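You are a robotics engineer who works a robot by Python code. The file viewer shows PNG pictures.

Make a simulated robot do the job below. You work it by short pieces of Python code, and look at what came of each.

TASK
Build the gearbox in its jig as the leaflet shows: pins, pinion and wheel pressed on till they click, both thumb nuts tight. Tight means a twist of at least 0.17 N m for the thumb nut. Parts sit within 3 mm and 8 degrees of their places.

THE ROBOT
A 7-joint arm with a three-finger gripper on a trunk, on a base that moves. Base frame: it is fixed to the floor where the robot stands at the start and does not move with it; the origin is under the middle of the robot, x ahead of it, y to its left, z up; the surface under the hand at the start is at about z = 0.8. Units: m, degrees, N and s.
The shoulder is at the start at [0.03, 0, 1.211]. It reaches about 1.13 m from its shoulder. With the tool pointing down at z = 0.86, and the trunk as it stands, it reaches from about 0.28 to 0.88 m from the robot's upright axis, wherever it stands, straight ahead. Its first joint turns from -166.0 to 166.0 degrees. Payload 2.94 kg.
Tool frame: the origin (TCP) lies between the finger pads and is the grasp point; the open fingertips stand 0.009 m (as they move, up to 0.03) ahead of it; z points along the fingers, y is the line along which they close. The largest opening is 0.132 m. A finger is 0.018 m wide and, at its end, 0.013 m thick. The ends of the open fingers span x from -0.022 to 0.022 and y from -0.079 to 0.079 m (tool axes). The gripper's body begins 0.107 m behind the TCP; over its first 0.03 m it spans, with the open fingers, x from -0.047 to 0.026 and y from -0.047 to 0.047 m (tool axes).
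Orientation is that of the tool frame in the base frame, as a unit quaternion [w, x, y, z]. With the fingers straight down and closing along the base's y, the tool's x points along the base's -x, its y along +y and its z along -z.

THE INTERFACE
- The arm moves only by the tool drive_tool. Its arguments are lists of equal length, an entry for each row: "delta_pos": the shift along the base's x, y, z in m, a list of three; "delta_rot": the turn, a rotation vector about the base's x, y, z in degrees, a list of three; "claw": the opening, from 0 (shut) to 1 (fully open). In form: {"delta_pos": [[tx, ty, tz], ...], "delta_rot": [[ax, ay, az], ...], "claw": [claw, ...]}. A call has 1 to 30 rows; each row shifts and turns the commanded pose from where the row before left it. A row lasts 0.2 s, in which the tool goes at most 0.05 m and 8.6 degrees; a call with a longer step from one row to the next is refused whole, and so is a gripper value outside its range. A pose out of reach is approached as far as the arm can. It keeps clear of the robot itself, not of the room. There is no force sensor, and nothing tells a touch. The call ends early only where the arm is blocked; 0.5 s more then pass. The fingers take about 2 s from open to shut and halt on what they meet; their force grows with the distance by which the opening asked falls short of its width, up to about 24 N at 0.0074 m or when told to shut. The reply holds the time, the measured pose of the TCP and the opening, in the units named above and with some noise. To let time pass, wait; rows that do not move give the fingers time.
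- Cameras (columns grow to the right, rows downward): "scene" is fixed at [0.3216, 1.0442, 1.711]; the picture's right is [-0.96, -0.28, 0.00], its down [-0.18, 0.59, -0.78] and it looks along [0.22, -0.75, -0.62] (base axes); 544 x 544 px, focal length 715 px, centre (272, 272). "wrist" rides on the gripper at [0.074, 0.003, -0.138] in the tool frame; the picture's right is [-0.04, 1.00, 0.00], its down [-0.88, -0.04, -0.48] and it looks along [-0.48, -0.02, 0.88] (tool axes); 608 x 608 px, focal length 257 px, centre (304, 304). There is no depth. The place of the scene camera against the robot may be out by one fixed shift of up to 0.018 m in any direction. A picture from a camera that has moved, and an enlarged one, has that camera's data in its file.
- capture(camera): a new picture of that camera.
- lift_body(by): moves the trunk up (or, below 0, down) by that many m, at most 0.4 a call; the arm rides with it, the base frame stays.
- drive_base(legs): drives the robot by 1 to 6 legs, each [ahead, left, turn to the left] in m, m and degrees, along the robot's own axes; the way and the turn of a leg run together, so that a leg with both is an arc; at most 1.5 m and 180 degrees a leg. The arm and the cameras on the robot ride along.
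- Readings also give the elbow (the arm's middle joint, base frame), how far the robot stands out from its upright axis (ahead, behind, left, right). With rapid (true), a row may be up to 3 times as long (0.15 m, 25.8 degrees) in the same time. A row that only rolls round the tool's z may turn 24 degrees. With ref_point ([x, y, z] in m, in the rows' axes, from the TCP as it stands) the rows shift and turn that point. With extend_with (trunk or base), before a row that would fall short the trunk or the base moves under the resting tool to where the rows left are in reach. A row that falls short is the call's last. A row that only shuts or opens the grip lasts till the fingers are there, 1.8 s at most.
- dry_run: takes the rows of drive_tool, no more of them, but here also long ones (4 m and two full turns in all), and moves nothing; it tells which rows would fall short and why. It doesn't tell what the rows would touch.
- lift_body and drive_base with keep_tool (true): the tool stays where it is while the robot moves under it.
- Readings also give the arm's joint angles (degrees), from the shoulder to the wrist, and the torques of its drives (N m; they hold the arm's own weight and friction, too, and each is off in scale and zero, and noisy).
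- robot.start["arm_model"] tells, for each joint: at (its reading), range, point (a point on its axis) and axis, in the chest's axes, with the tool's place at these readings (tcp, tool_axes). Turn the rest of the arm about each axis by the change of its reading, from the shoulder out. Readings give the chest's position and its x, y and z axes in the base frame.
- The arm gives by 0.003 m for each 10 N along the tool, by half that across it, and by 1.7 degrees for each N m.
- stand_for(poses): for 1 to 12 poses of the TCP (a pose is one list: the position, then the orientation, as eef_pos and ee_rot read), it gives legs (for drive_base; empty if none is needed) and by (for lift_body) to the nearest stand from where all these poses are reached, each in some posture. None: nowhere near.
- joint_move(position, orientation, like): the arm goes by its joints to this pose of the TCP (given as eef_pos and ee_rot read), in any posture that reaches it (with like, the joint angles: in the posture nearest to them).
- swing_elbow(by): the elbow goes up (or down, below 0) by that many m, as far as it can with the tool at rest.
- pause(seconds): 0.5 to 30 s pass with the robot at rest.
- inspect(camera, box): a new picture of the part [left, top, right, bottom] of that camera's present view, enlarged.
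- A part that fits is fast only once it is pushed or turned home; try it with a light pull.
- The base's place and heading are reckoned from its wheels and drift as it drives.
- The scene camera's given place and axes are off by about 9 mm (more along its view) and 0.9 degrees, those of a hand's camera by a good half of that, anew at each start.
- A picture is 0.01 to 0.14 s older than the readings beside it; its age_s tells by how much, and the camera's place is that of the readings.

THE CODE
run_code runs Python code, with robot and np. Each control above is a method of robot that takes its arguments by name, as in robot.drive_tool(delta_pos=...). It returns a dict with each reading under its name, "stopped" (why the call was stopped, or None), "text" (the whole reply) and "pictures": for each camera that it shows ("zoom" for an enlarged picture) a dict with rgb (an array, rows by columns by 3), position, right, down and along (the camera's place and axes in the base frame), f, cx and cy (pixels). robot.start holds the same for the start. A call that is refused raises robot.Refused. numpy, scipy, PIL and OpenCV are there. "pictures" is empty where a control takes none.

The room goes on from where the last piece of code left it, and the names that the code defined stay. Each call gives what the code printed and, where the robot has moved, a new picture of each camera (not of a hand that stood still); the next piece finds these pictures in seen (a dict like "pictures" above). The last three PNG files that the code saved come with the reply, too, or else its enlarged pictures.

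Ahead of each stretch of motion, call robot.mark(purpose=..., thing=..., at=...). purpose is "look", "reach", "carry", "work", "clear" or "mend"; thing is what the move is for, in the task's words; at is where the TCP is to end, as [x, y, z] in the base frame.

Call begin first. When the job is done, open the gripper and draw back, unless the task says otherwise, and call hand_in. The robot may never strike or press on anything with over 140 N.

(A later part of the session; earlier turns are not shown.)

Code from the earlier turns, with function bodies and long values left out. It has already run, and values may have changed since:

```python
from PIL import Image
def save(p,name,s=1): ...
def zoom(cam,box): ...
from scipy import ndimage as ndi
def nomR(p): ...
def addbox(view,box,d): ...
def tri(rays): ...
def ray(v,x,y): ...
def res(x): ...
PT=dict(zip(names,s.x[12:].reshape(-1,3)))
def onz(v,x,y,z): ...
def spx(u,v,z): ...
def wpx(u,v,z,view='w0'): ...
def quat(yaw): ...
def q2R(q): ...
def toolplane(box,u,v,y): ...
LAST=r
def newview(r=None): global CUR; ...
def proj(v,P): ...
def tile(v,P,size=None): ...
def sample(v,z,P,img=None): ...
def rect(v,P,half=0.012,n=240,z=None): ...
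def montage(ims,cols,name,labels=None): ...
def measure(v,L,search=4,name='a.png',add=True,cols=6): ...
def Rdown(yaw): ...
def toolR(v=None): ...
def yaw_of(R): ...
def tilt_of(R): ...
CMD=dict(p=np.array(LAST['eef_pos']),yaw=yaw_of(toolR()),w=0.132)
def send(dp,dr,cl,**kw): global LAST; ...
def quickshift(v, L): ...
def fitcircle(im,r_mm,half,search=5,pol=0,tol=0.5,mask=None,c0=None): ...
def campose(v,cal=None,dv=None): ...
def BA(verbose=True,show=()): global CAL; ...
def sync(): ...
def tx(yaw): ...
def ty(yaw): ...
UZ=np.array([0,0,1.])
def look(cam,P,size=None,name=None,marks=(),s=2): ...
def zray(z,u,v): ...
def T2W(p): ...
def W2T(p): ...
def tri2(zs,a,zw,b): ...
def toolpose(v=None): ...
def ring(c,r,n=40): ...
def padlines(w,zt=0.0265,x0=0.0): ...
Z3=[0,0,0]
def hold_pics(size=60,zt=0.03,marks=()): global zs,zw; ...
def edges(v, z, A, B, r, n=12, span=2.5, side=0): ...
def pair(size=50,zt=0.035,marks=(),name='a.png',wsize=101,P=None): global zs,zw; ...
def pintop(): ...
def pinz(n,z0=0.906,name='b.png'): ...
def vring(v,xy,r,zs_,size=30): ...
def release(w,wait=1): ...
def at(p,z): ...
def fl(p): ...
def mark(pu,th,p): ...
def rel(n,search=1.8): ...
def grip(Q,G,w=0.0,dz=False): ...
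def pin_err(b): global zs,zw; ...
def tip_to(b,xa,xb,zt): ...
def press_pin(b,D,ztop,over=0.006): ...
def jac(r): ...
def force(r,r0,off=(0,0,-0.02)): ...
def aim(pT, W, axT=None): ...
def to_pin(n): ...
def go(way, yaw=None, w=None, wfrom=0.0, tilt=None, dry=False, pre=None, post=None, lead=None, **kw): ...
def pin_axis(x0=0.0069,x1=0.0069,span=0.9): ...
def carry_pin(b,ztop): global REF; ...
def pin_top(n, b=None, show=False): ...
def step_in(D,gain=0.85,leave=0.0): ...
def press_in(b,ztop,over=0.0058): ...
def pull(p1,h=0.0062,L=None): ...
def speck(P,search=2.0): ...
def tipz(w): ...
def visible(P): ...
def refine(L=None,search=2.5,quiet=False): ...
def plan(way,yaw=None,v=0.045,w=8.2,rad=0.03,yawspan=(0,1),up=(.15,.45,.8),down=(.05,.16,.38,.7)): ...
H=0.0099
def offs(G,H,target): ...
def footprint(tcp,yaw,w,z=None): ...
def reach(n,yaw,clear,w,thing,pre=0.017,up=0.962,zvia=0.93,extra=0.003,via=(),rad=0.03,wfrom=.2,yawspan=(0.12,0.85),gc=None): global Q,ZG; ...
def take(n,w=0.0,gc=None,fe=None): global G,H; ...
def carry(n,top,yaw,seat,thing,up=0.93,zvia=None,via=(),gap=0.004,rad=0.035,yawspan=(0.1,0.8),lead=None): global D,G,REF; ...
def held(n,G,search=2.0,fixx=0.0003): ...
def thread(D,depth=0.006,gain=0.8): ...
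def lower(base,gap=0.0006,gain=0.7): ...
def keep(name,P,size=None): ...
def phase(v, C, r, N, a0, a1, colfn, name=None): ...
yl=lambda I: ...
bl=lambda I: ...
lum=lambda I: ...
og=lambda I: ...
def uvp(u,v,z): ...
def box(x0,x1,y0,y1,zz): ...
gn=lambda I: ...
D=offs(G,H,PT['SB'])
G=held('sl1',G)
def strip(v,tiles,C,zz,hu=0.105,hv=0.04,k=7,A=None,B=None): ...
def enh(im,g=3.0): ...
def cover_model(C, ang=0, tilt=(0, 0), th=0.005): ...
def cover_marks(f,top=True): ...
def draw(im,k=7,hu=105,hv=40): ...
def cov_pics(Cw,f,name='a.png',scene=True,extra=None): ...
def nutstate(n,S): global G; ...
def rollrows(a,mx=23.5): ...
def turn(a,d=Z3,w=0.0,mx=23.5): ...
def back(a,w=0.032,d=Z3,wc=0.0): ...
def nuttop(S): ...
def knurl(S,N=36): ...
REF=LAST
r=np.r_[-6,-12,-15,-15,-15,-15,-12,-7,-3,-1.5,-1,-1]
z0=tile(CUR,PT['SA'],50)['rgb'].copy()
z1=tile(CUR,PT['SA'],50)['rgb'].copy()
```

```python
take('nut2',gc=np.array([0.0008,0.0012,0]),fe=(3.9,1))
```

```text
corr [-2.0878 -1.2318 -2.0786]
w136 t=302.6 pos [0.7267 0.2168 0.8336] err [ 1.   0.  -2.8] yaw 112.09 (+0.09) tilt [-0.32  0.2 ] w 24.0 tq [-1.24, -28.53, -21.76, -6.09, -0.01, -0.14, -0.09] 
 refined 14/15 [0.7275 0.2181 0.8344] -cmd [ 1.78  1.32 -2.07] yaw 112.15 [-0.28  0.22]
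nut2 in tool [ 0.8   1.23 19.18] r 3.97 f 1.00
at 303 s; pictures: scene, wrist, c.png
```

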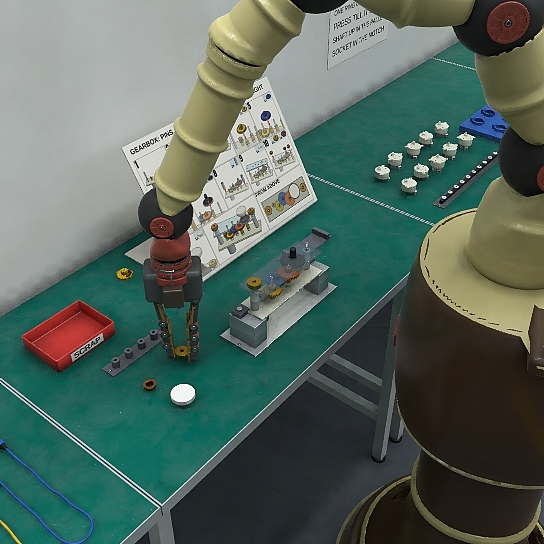

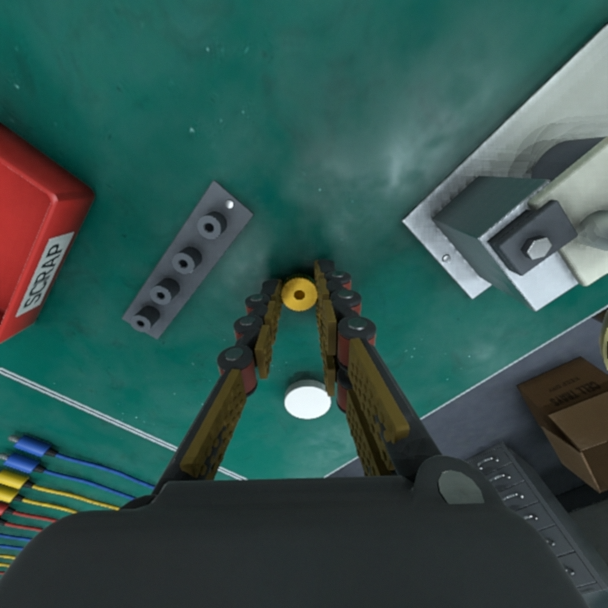

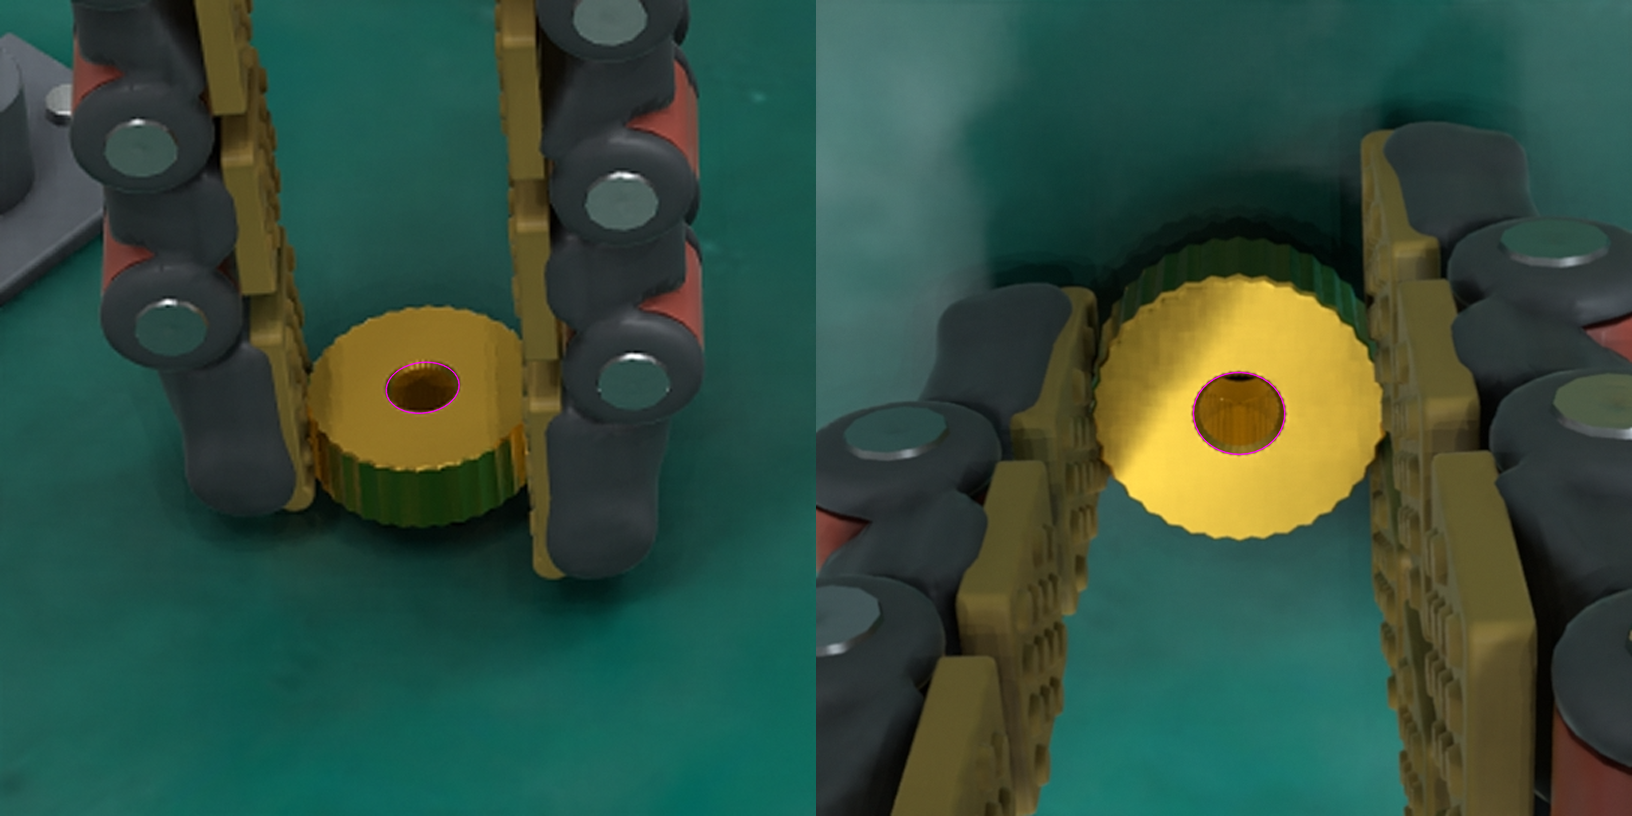

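```python
carry('nut2',PT['SB'],152,0.9074,'thumb nut',up=0.975,zvia=0.982,rad=0.035)
print([l for l in LAST['text'].split('\n') if 'allow' in l]);print('shaft in tool',W2T(PT['SH'])*1e3)
```

```text
w137 t=306.3 pos [ 0.5629 -0.0223  0.954 ] err [-1.2 -4.1 -1.6] yaw 151.87 (-0.13) tilt [-0.26  0.25] w 24.0 tq [-0.92, -17.2, -19.35, -5.71, -0.08, -0.13, -0.09] 
 refined 15/15 [ 0.5637 -0.0184  0.9539] -cmd [-0.42 -0.19 -1.73] yaw 151.90 [-0.18  0.31]
nut2 in tool [ 0.8   1.23 19.28] r 3.99 f 1.00
to target [ 0.53  0.26 -2.17]
["joints allow a turn about the tool's z of: [340.0, 0.0]"]
shaft in tool [  2.0745 -36.0892  28.9397]
at 306 s; pictures: scene, wrist, a.png
```

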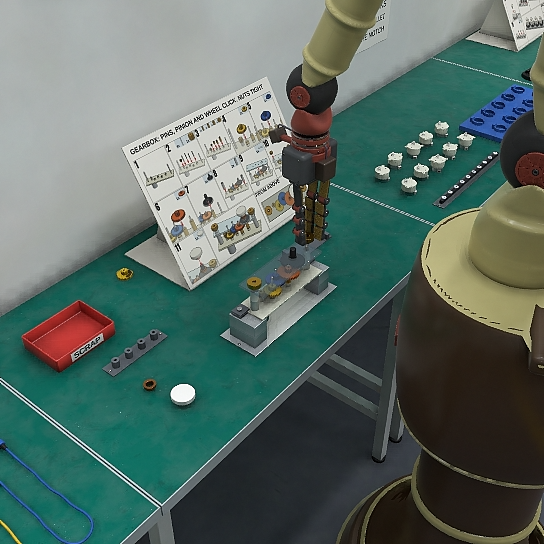

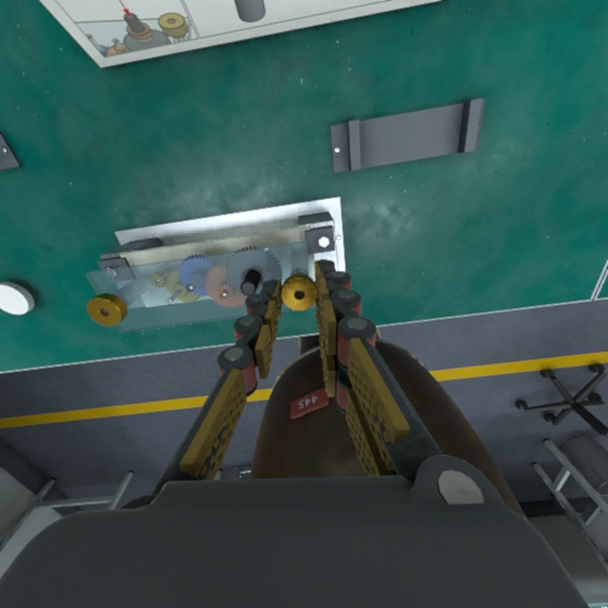

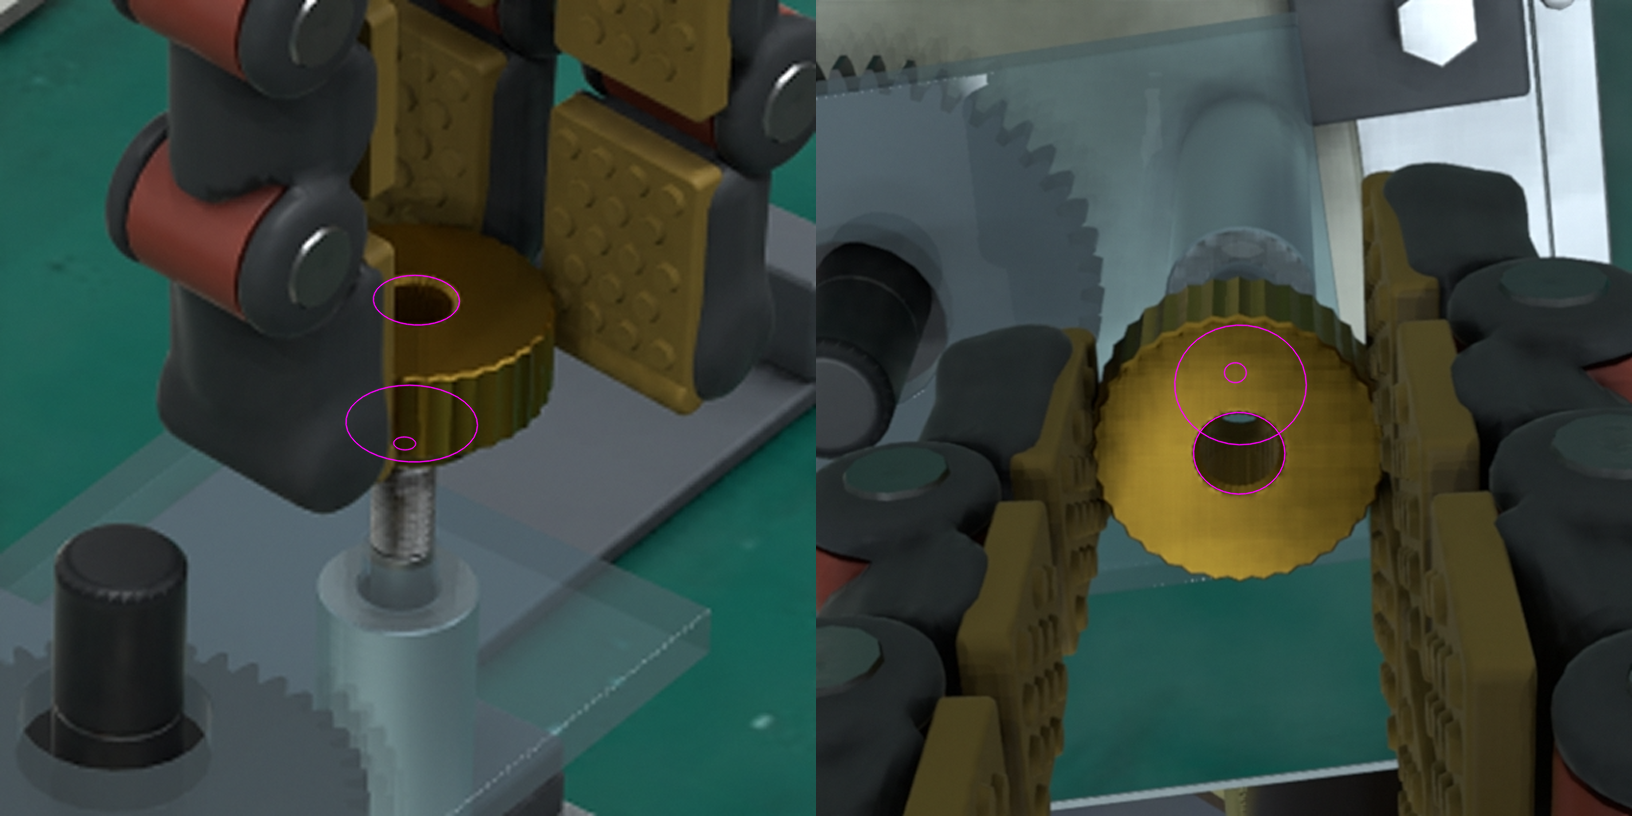

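```python
mark('work','thumb nut',at(CMD['p'],0.9074+G[2]+H))
d=at(D,0)*0.8
send([d-.001*UZ,-.0025*UZ,-.003*UZ,-.0025*UZ,-.0014*UZ],[Z3]*5,[0]*5);refine();b,F=nutstate('nut2',PT['SB'])
pair(40,zt=.03)
```

```text
w138 t=307.7 pos [ 0.5639 -0.0199  0.9445] err [-0.6 -1.9 -0.7] yaw 151.94 (-0.06) tilt [-0.2   0.24] w 24.0 tq [-1.5, -14.54, -17.5, -5.72, -0.1, -0.63, -0.1] 
 refined 15/15 [ 0.5642 -0.0184  0.9446] -cmd [-0.27 -0.4  -0.62] yaw 151.90 [-0.18  0.31]
nut2 in tool [ 0.8   1.2  19.36] r 3.98 f 1.00
  bottom over cover 4.40 mm off axis [ 0.05 -0.23] F [-2.  -0.1  7.5] t7 -0.1
at 308 s; pictures: scene, wrist, a.png
```

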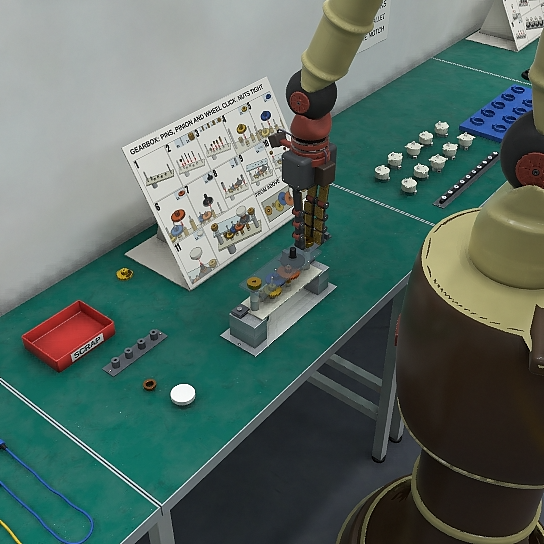

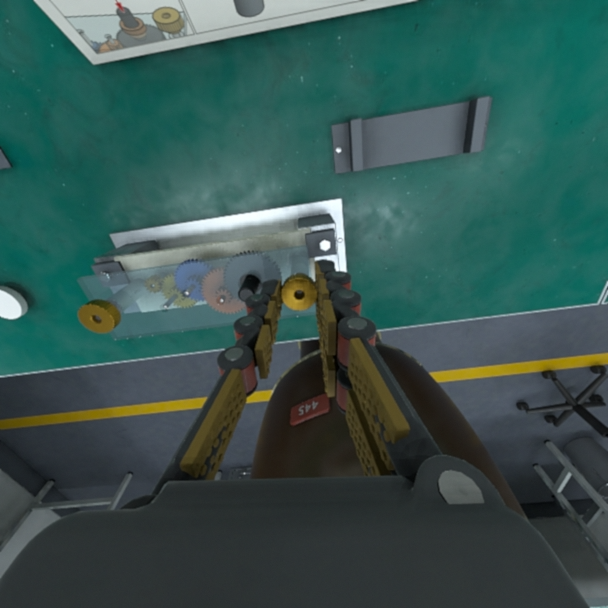

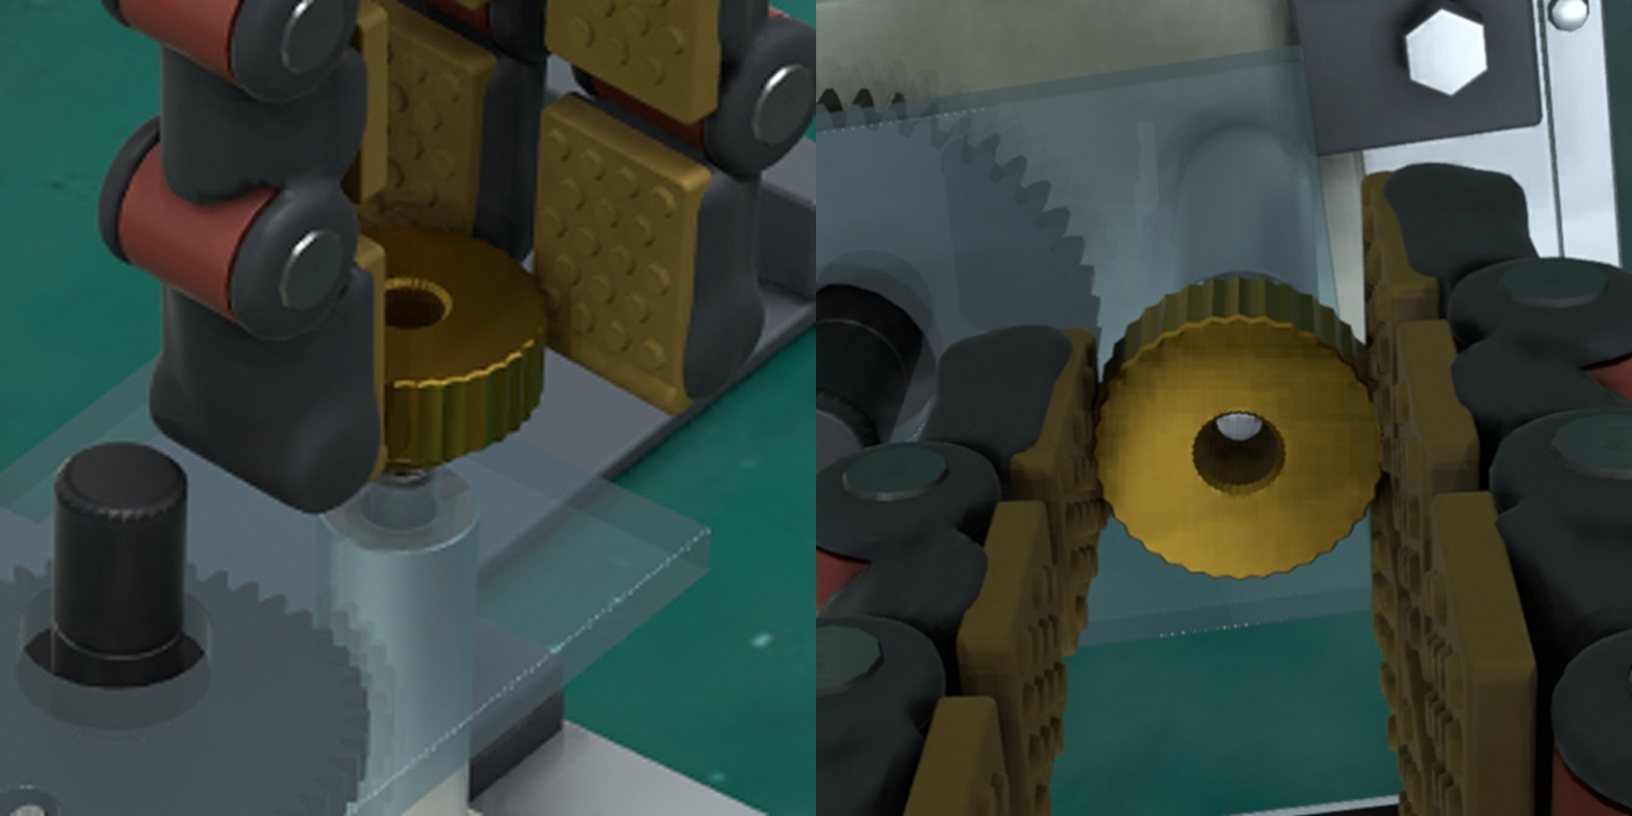

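```python
turn(-120,[-0.0001,0,0.0002]);TOT=120;refine();b,F=nutstate('nut2',PT['SB']);print('shaft in tool',W2T(PT['SH'])*1e3)
pair(50,zt=.025,wsize=130,marks=[ring(PT['SH'],.0047)])
```

```text
w139 t=309.5 pos [ 0.5644 -0.0205  0.9429] err [ 0.  -2.5 -2.5] yaw 32.18 (+0.18) tilt [ 0.02 -0.1 ] w 24.0 tq [-2.44, -15.36, -18.06, -5.0, 0.21, 0.12, -0.17] 
 refined 20/20 [ 0.5655 -0.0204  0.9441] -cmd [ 1.09 -2.32 -1.33] yaw 32.14 [ 0.15 -0.1 ]
nut2 in tool [ 0.8   1.17 19.27] r 3.99 f 0.96
  bottom over cover 3.97 mm off axis [ 0.02 -0.04] F [-0.3 -3.4  2.9] t7 -0.17
shaft in tool [-31.5908  18.7008  19.447 ]
at 309 s; pictures: scene, wrist, a.png
```

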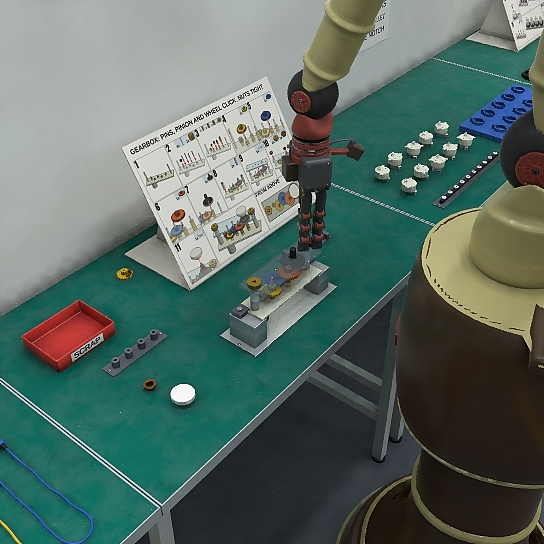

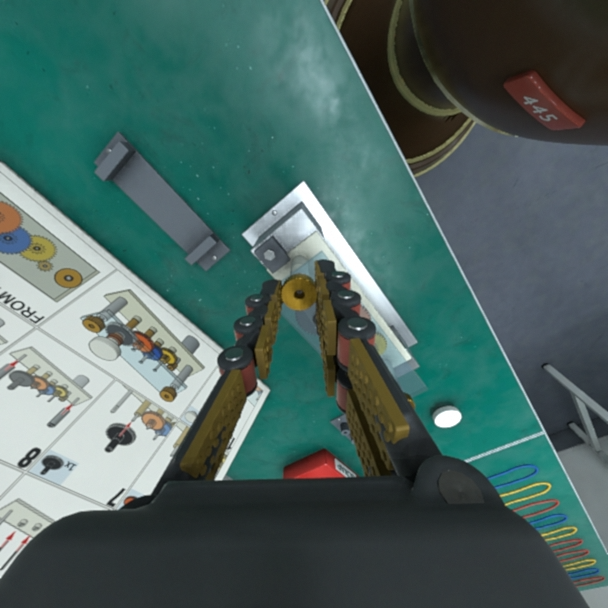

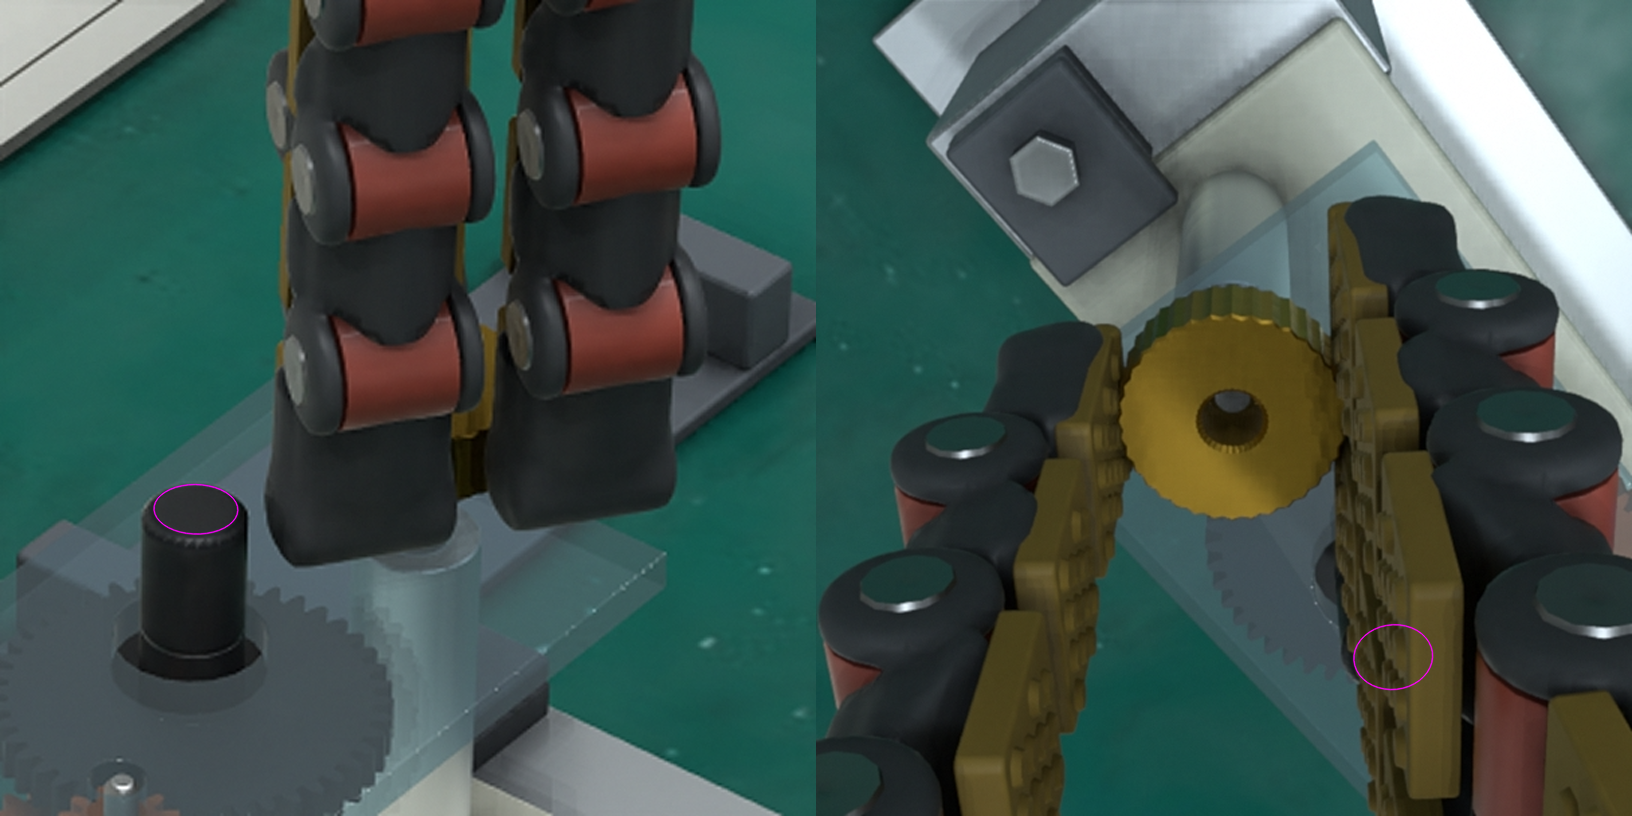

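```python
def stroke(a=120,d0=Z3,dz=-0.00033,wo=0.0295):
    r=rollrows(a);n=len(r)
    dp=[Z3]+[np.array(d0)*x/a for x in r]+[Z3]+[UZ*dz*x/a for x in r]
    dr=[Z3]+[UZ*x for x in r]+[Z3]+[-UZ*x for x in r]
    return send(dp,dr,[wo]*(n+1)+[0.0]*(n+1))
for i in range(5):
    r=stroke(d0=[-0.00015,-0.00025,0.0008] if i==0 else Z3);TOT+=120;refine();print(force(LAST,REF))
    if r['stopped']: break
nuttop('SB');print(TOT)
pair(50,zt=.025,wsize=101,marks=[ring(PT['SH'],.0047)])
```

```text
w140 t=314.5 pos [ 0.5641 -0.0206  0.9432] err [-0.1 -2.3 -2.7] yaw 31.97 (-0.03) tilt [-0.18  0.19] w 24.0 tq [-1.9, -16.26, -17.79, -5.21, 0.35, -0.2, -0.1] 
 refined 20/20 [ 0.5651 -0.0205  0.9445] -cmd [ 0.89 -2.24 -1.45] yaw 32.13 [-0.22  0.25]
[-1.1 -3.   3.5]
w141 t=319.3 pos [ 0.5642 -0.0207  0.9424] err [-0.  -2.4 -3.2] yaw 32.13 (+0.13) tilt [-0.05  0.34] w 24.0 tq [-2.07, -17.43, -20.73, -7.41, 0.1, -0.68, -0.16] 
 refined 20/20 [ 0.5652 -0.0206  0.9436] -cmd [ 0.95 -2.33 -1.95] yaw 32.27 [-0.04  0.36]
[-2.7 -1.7 -0.4]
w142 t=324.5 pos [ 0.5636 -0.0219  0.9444] err [-0.6 -3.6 -0.9] yaw 31.73 (-0.27) tilt [-0.15 -0.02] w 24.0 tq [-2.36, -16.41, -17.98, -5.5, 0.37, -0.36, -0.08] 
 refined 20/20 [ 0.5649 -0.0207  0.9441] -cmd [ 0.65 -2.38 -1.14] yaw 31.84 [-0.19  0.12]
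[-1.8 -3.6  3.7]
w143 t=329.7 pos [ 0.5647 -0.0213  0.9428] err [ 0.5 -3.  -2.1] yaw 32.01 (+0.01) tilt [0.08 0.1 ] w 24.0 tq [-1.66, -17.09, -18.98, -5.84, -0.02, -0.15, -0.16] 
 refined 20/20 [ 0.5656 -0.0204  0.9427] -cmd [ 1.35 -2.09 -2.22] yaw 32.01 [0.1  0.08]
[-0.5 -1.2  0.6]
w144 t=335.1 pos [ 0.5645 -0.0215  0.9431] err [ 0.3 -3.2 -1.5] yaw 31.73 (-0.27) tilt [0.06 0.17] w 24.0 tq [-2.82, -15.77, -18.8, -6.11, 0.45, -0.53, -0.13] 
 refined 20/20 [ 0.5653 -0.0206  0.9431] -cmd [ 1.04 -2.34 -1.54] yaw 31.88 [0.06 0.2 ]
[-2.8 -4.3  3.9]
  nut top over stud top: rim 4.23 hole 4.57 r 1.99 12.73 4.09
720
at 335 s; pictures: scene, wrist, a.png
```

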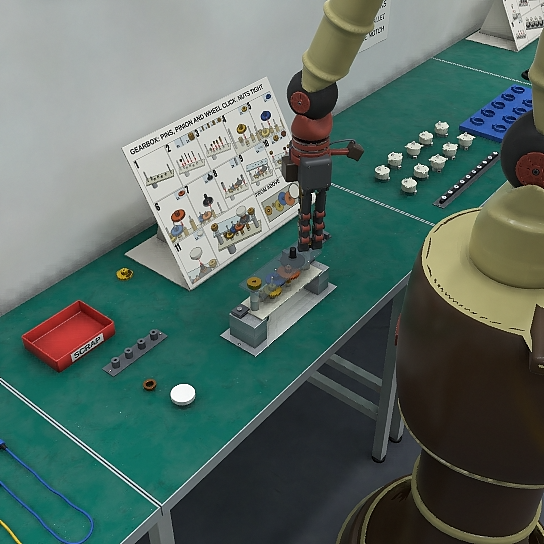

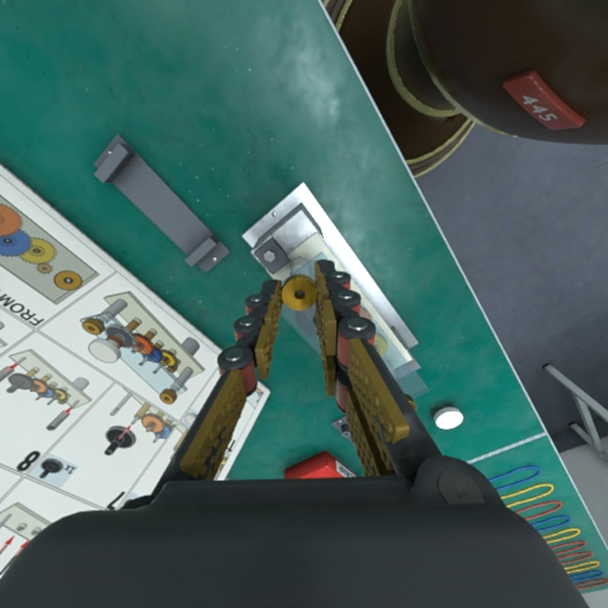

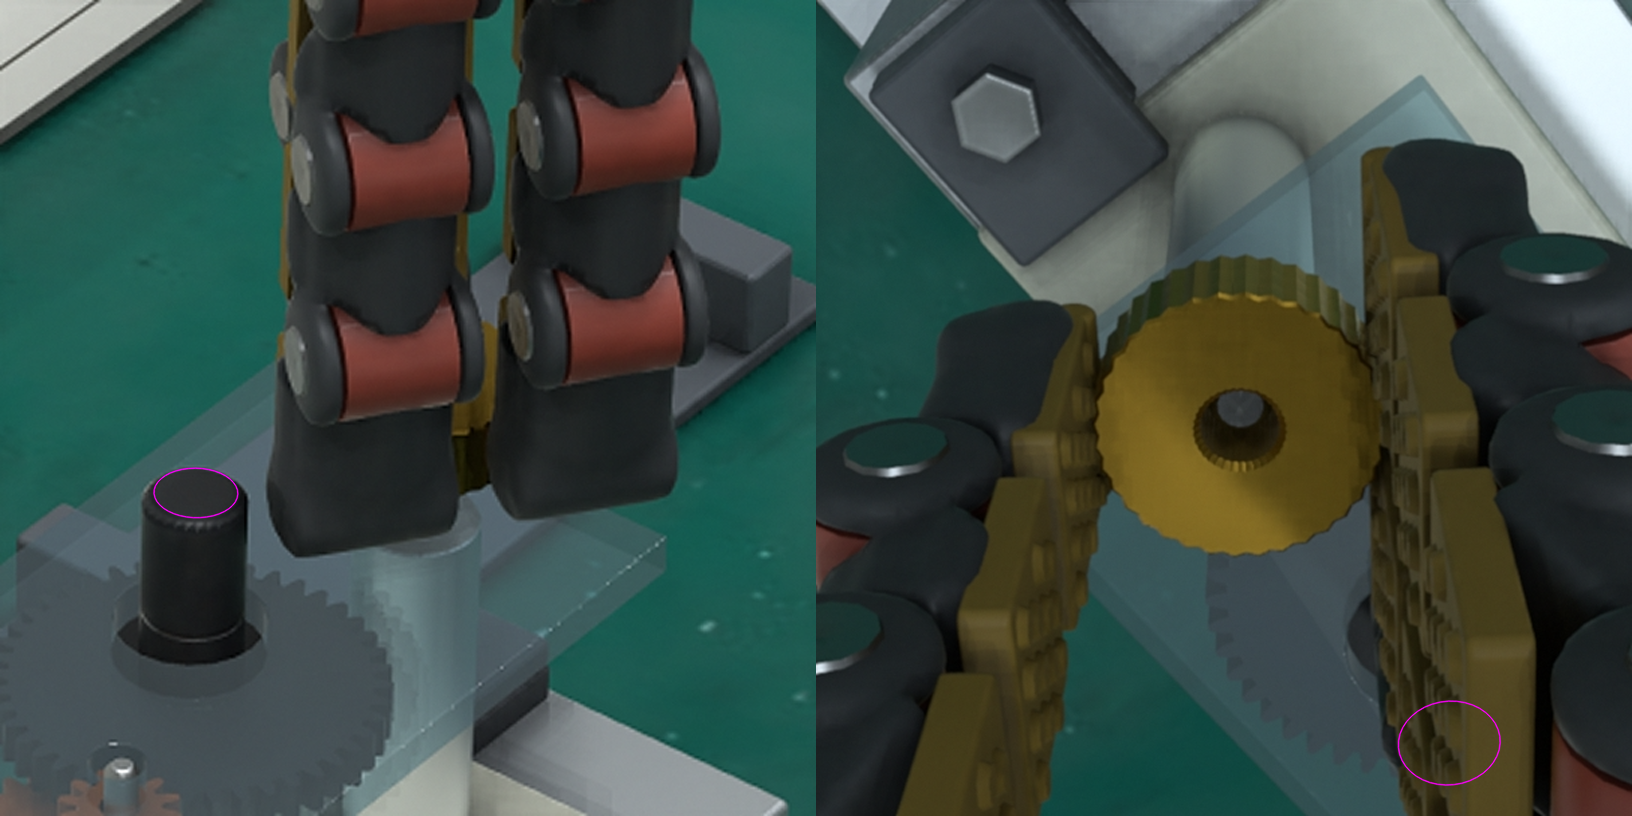

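```python
for i in range(6):
    r=stroke(d0=[-0.0002,-0.0003,0.0] if i==0 else Z3);TOT+=120;refine();h=nuttop('SB');knurl('SB')
    if r['stopped'] or LAST['joint torques'][6]>0.05: break
print(TOT)
pair(50,zt=.025,wsize=101,marks=[ring(PT['SH'],.0047)])
```

```text
w145 t=340.1 pos [ 0.5637 -0.0215  0.942 ] err [-0.3 -2.9 -2.3] yaw 31.67 (-0.33) tilt [-0.08  0.22] w 24.0 tq [-2.24, -16.33, -18.85, -5.86, 0.43, -0.58, -0.08] 
 refined 20/20 [ 0.5646 -0.021   0.9424] -cmd [ 0.55 -2.37 -1.82] yaw 31.65 [-0.12  0.19]
  nut top over stud top: rim 4.00 hole 4.29 r 2.01 12.69 4.08
  knurl N 36 phase -4.1 strength 5.4 yaw 31.7
w146 t=345.1 pos [ 0.5644 -0.022   0.9411] err [ 0.4 -3.4 -2.8] yaw 32.21 (+0.21) tilt [0.06 0.25] w 24.0 tq [-1.95, -16.49, -19.37, -6.77, -0.03, -0.86, -0.11] 
 refined 20/20 [ 0.5654 -0.0207  0.9414] -cmd [ 1.35 -2.08 -2.54] yaw 32.16 [0.14 0.34]
  nut top over stud top: rim 3.72 hole 4.05 r 2.03 12.70 4.08
  knurl N 36 phase -4.3 strength 6.2 yaw 32.2
w147 t=350.3 pos [ 0.564  -0.0221  0.9407] err [-0.  -3.5 -2.9] yaw 32.00 (+0.00) tilt [-0.02  0.25] w 24.0 tq [-2.95, -17.58, -19.65, -6.3, 0.61, -0.58, -0.11] 
 refined 20/20 [ 0.5651 -0.0208  0.9411] -cmd [ 1.05 -2.23 -2.52] yaw 32.13 [0.05 0.33]
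  nut top over stud top: rim 3.38 hole 3.68 r 2.02 12.68 4.07
  knurl N 36 phase 4.8 strength 6.0 yaw 32.1
w148 t=355.3 pos [ 0.5645 -0.0218  0.9413] err [ 0.5 -3.2 -2. ] yaw 32.07 (+0.07) tilt [ 0.02 -0.01] w 24.0 tq [-2.04, -16.39, -19.09, -6.23, 0.07, -0.64, -0.13] 
 refined 20/20 [ 0.5656 -0.0205  0.9416] -cmd [ 1.58 -1.91 -1.69] yaw 32.19 [0.08 0.09]
  nut top over stud top: rim 3.07 hole 3.34 r 2.01 12.60 4.06
  knurl N 36 phase 4.9 strength 6.3 yaw 32.2
w149 t=360.4 pos [ 0.564  -0.0216  0.9415] err [-0.  -3.  -1.4] yaw 32.08 (+0.08) tilt [0.08 0.09] w 24.0 tq [-2.23, -16.76, -18.97, -5.17, 0.28, 0.24, -0.21] 
 refined 20/20 [ 0.5652 -0.0207  0.9406] -cmd [ 1.2  -2.08 -2.32] yaw 32.05 [0.09 0.02]
  nut top over stud top: rim 2.79 hole 3.04 r 2.02 12.58 4.05
  knurl N 36 phase 4.0 strength 6.3 yaw 32.0
w150 t=365.6 pos [ 0.5644 -0.0214  0.941 ] err [ 0.4 -2.8 -1.6] yaw 31.86 (-0.14) tilt [0.06 0.31] w 24.0 tq [-2.21, -16.38, -19.48, -7.13, 0.23, -0.85, -0.06] 
 refined 20/20 [ 0.5657 -0.0205  0.9402] -cmd [ 1.62 -1.93 -2.46] yaw 31.91 [0.06 0.27]
  nut top over stud top: rim 2.36 hole 2.73 r 2.02 12.60 4.04
  knurl N 36 phase 3.5 strength 6.3 yaw 31.9
1440
at 366 s; pictures: scene, wrist, a.png
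```

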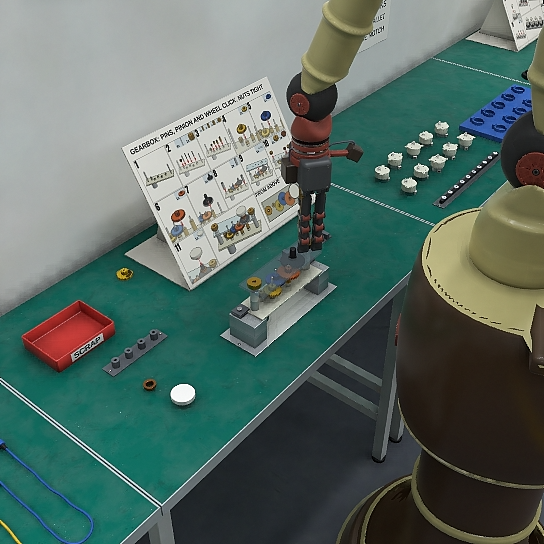

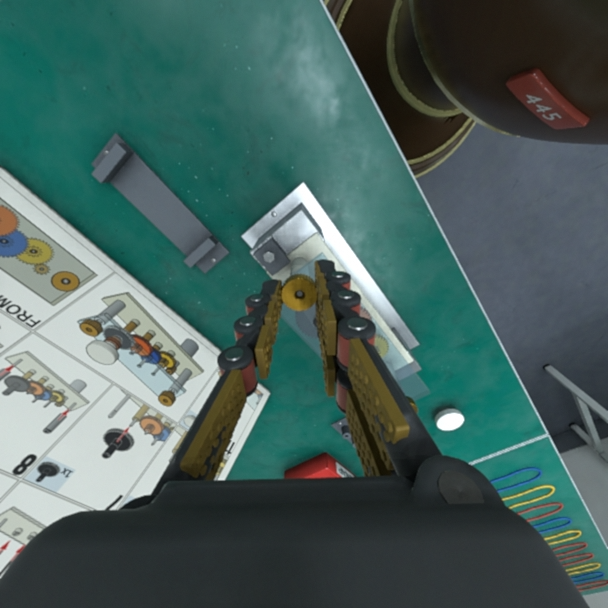

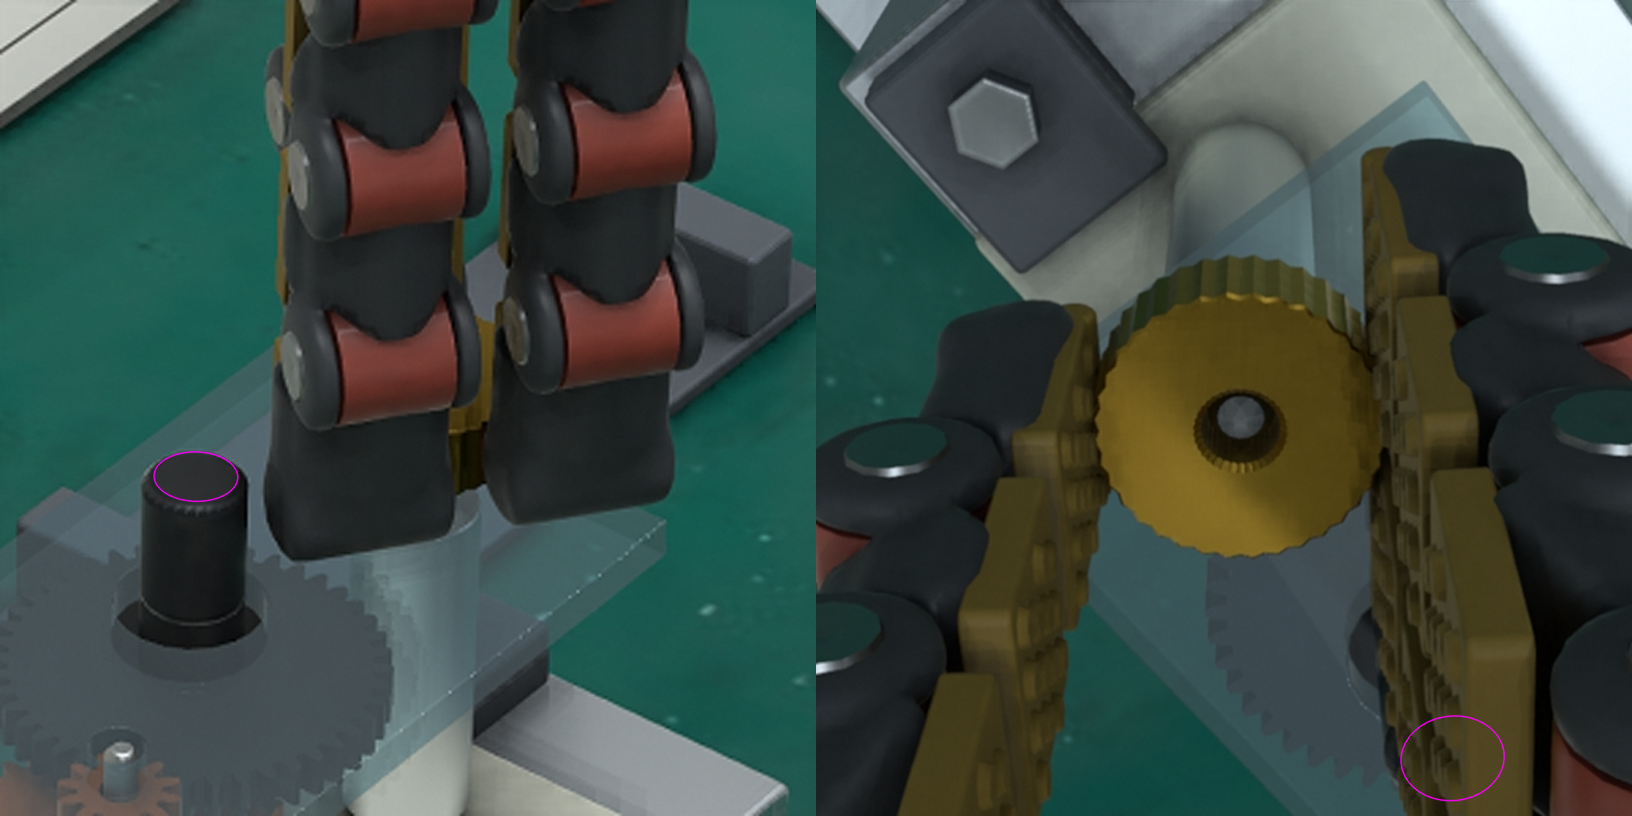

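```python
r=rollrows(120);n=len(r);t2=np.r_[-6,-12,-15,-15,-15,-12,-7,-3]
send([Z3]*(n+2)+[-UZ*0.0001/8]*8,[Z3]+[UZ*x for x in r]+[Z3]+[UZ*x for x in t2],[0.0295]*(n+1)+[0.0]*9);refine();nuttop('SB');k0=knurl('SB')
z0=tile(CUR,PT['SB'],50)['rgb'].copy()
send([Z3,Z3],[-2*UZ,-2*UZ],[0,0]);refine();k1=knurl('SB');nuttop('SB')
z1=tile(CUR,PT['SB'],50)['rgb'].copy()
Image.fromarray(np.hstack([z0,z1])).save('a.png')
```

```text
w151 t=371.1 pos [ 0.5644 -0.0211  0.9412] err [ 0.4 -2.5 -1.3] yaw 67.38 (+0.38) tilt [0.02 0.19] w 24.0 tq [-1.64, -16.5, -18.36, -5.37, 0.25, -0.37, 0.12] 
 refined 21/21 [ 0.5656 -0.0195  0.9403] -cmd [ 1.54 -0.87 -2.16] yaw 67.26 [0.   0.15]
  nut top over stud top: rim 2.64 hole 2.67 r 2.07 12.42 4.01
  knurl N 36 phase -4.0 strength 7.7 yaw 67.3
w152 t=371.9 pos [ 0.5648 -0.0209  0.9397] err [ 0.8 -2.3 -2.8] yaw 63.19 (+0.19) tilt [-0.22  0.24] w 23.4 tq [-1.95, -16.12, -17.65, -4.38, 0.43, 0.3, 0.01] 
 refined 21/21 [ 0.5657 -0.0192  0.9403] -cmd [ 1.67 -0.66 -2.24] yaw 63.30 [-0.21  0.18]
  knurl N 36 phase -4.2 strength 7.8 yaw 63.3
  nut top over stud top: rim 2.66 hole 2.69 r 2.06 12.42 4.01
at 372 s; pictures: scene, wrist, a.png
```

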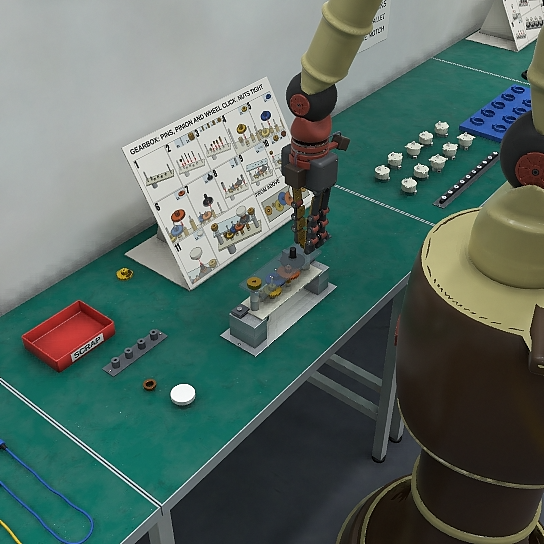

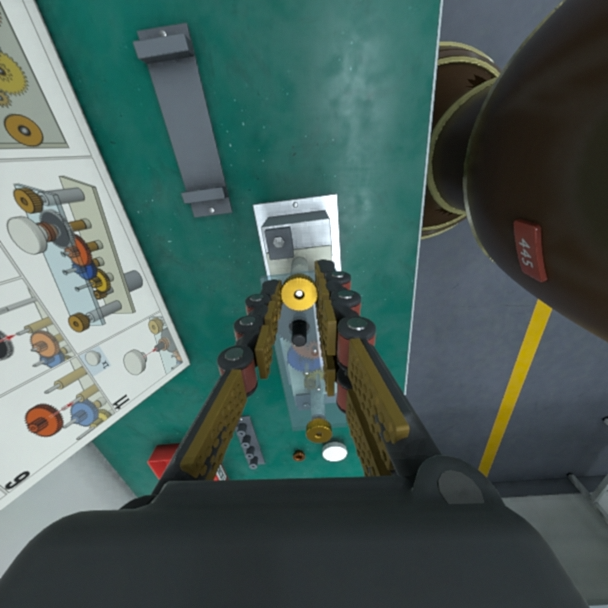

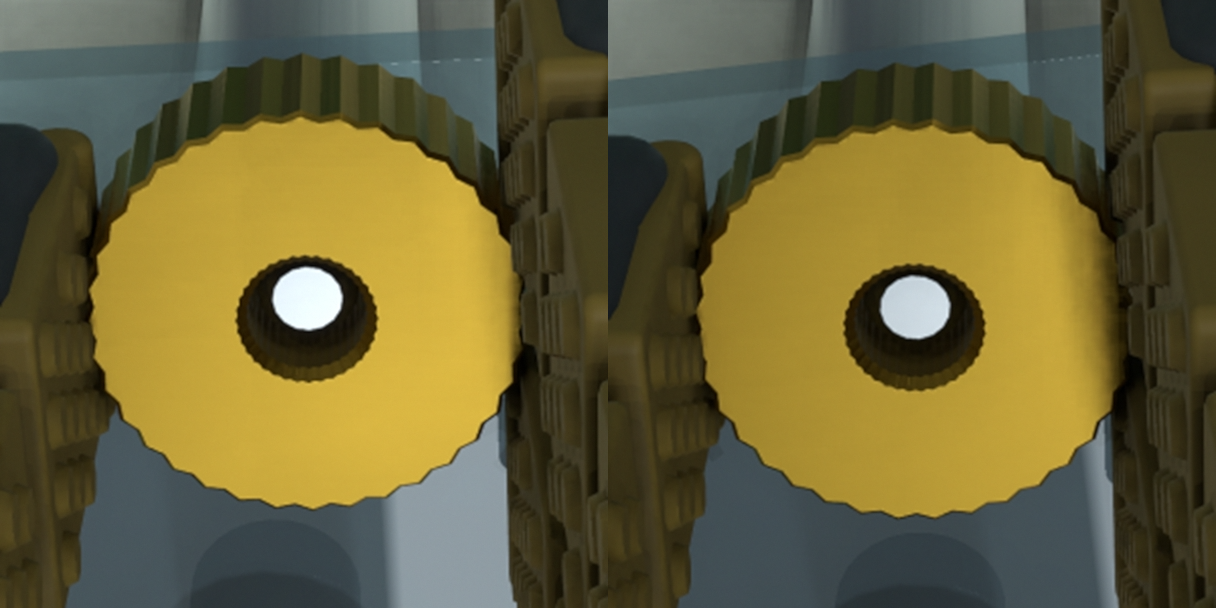

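```python
GB=np.array([0.0008,0.0012,0])
reach('bush',55,0.005,0.034,'bush',pre=0.031,up=0.98,via=[np.array([0.66,0.14,0.972])],zvia=0.915,extra=0.004,gc=GB,wfrom=.3)
z=look('scene',at(PT['SH'],0.91),50,'b.png',[ring(at(PT['SB'],0.9214),.0125),ring(PT['SH'],.0047),ring(at(PT['SH'],0.9074),.009)],s=1.5)
```

```text
w153 t=376.2 pos [0.7526 0.3014 0.8337] err [ 0.7 -0.3 -3.9] yaw 55.32 (+0.32) tilt [-0.07 -0.04] w 34.0 tq [-1.05, -31.21, -22.81, -7.09, -0.01, -0.31, -0.15] 
 refined 14/16 [0.7543 0.3017 0.8343] -cmd [ 2.47 -0.01 -3.3 ] yaw 55.30 [-0.09  0.02]
bush in tool [ 2.02  3.27 23.29]
at 376 s; pictures: scene, wrist, a.png, b.png
```

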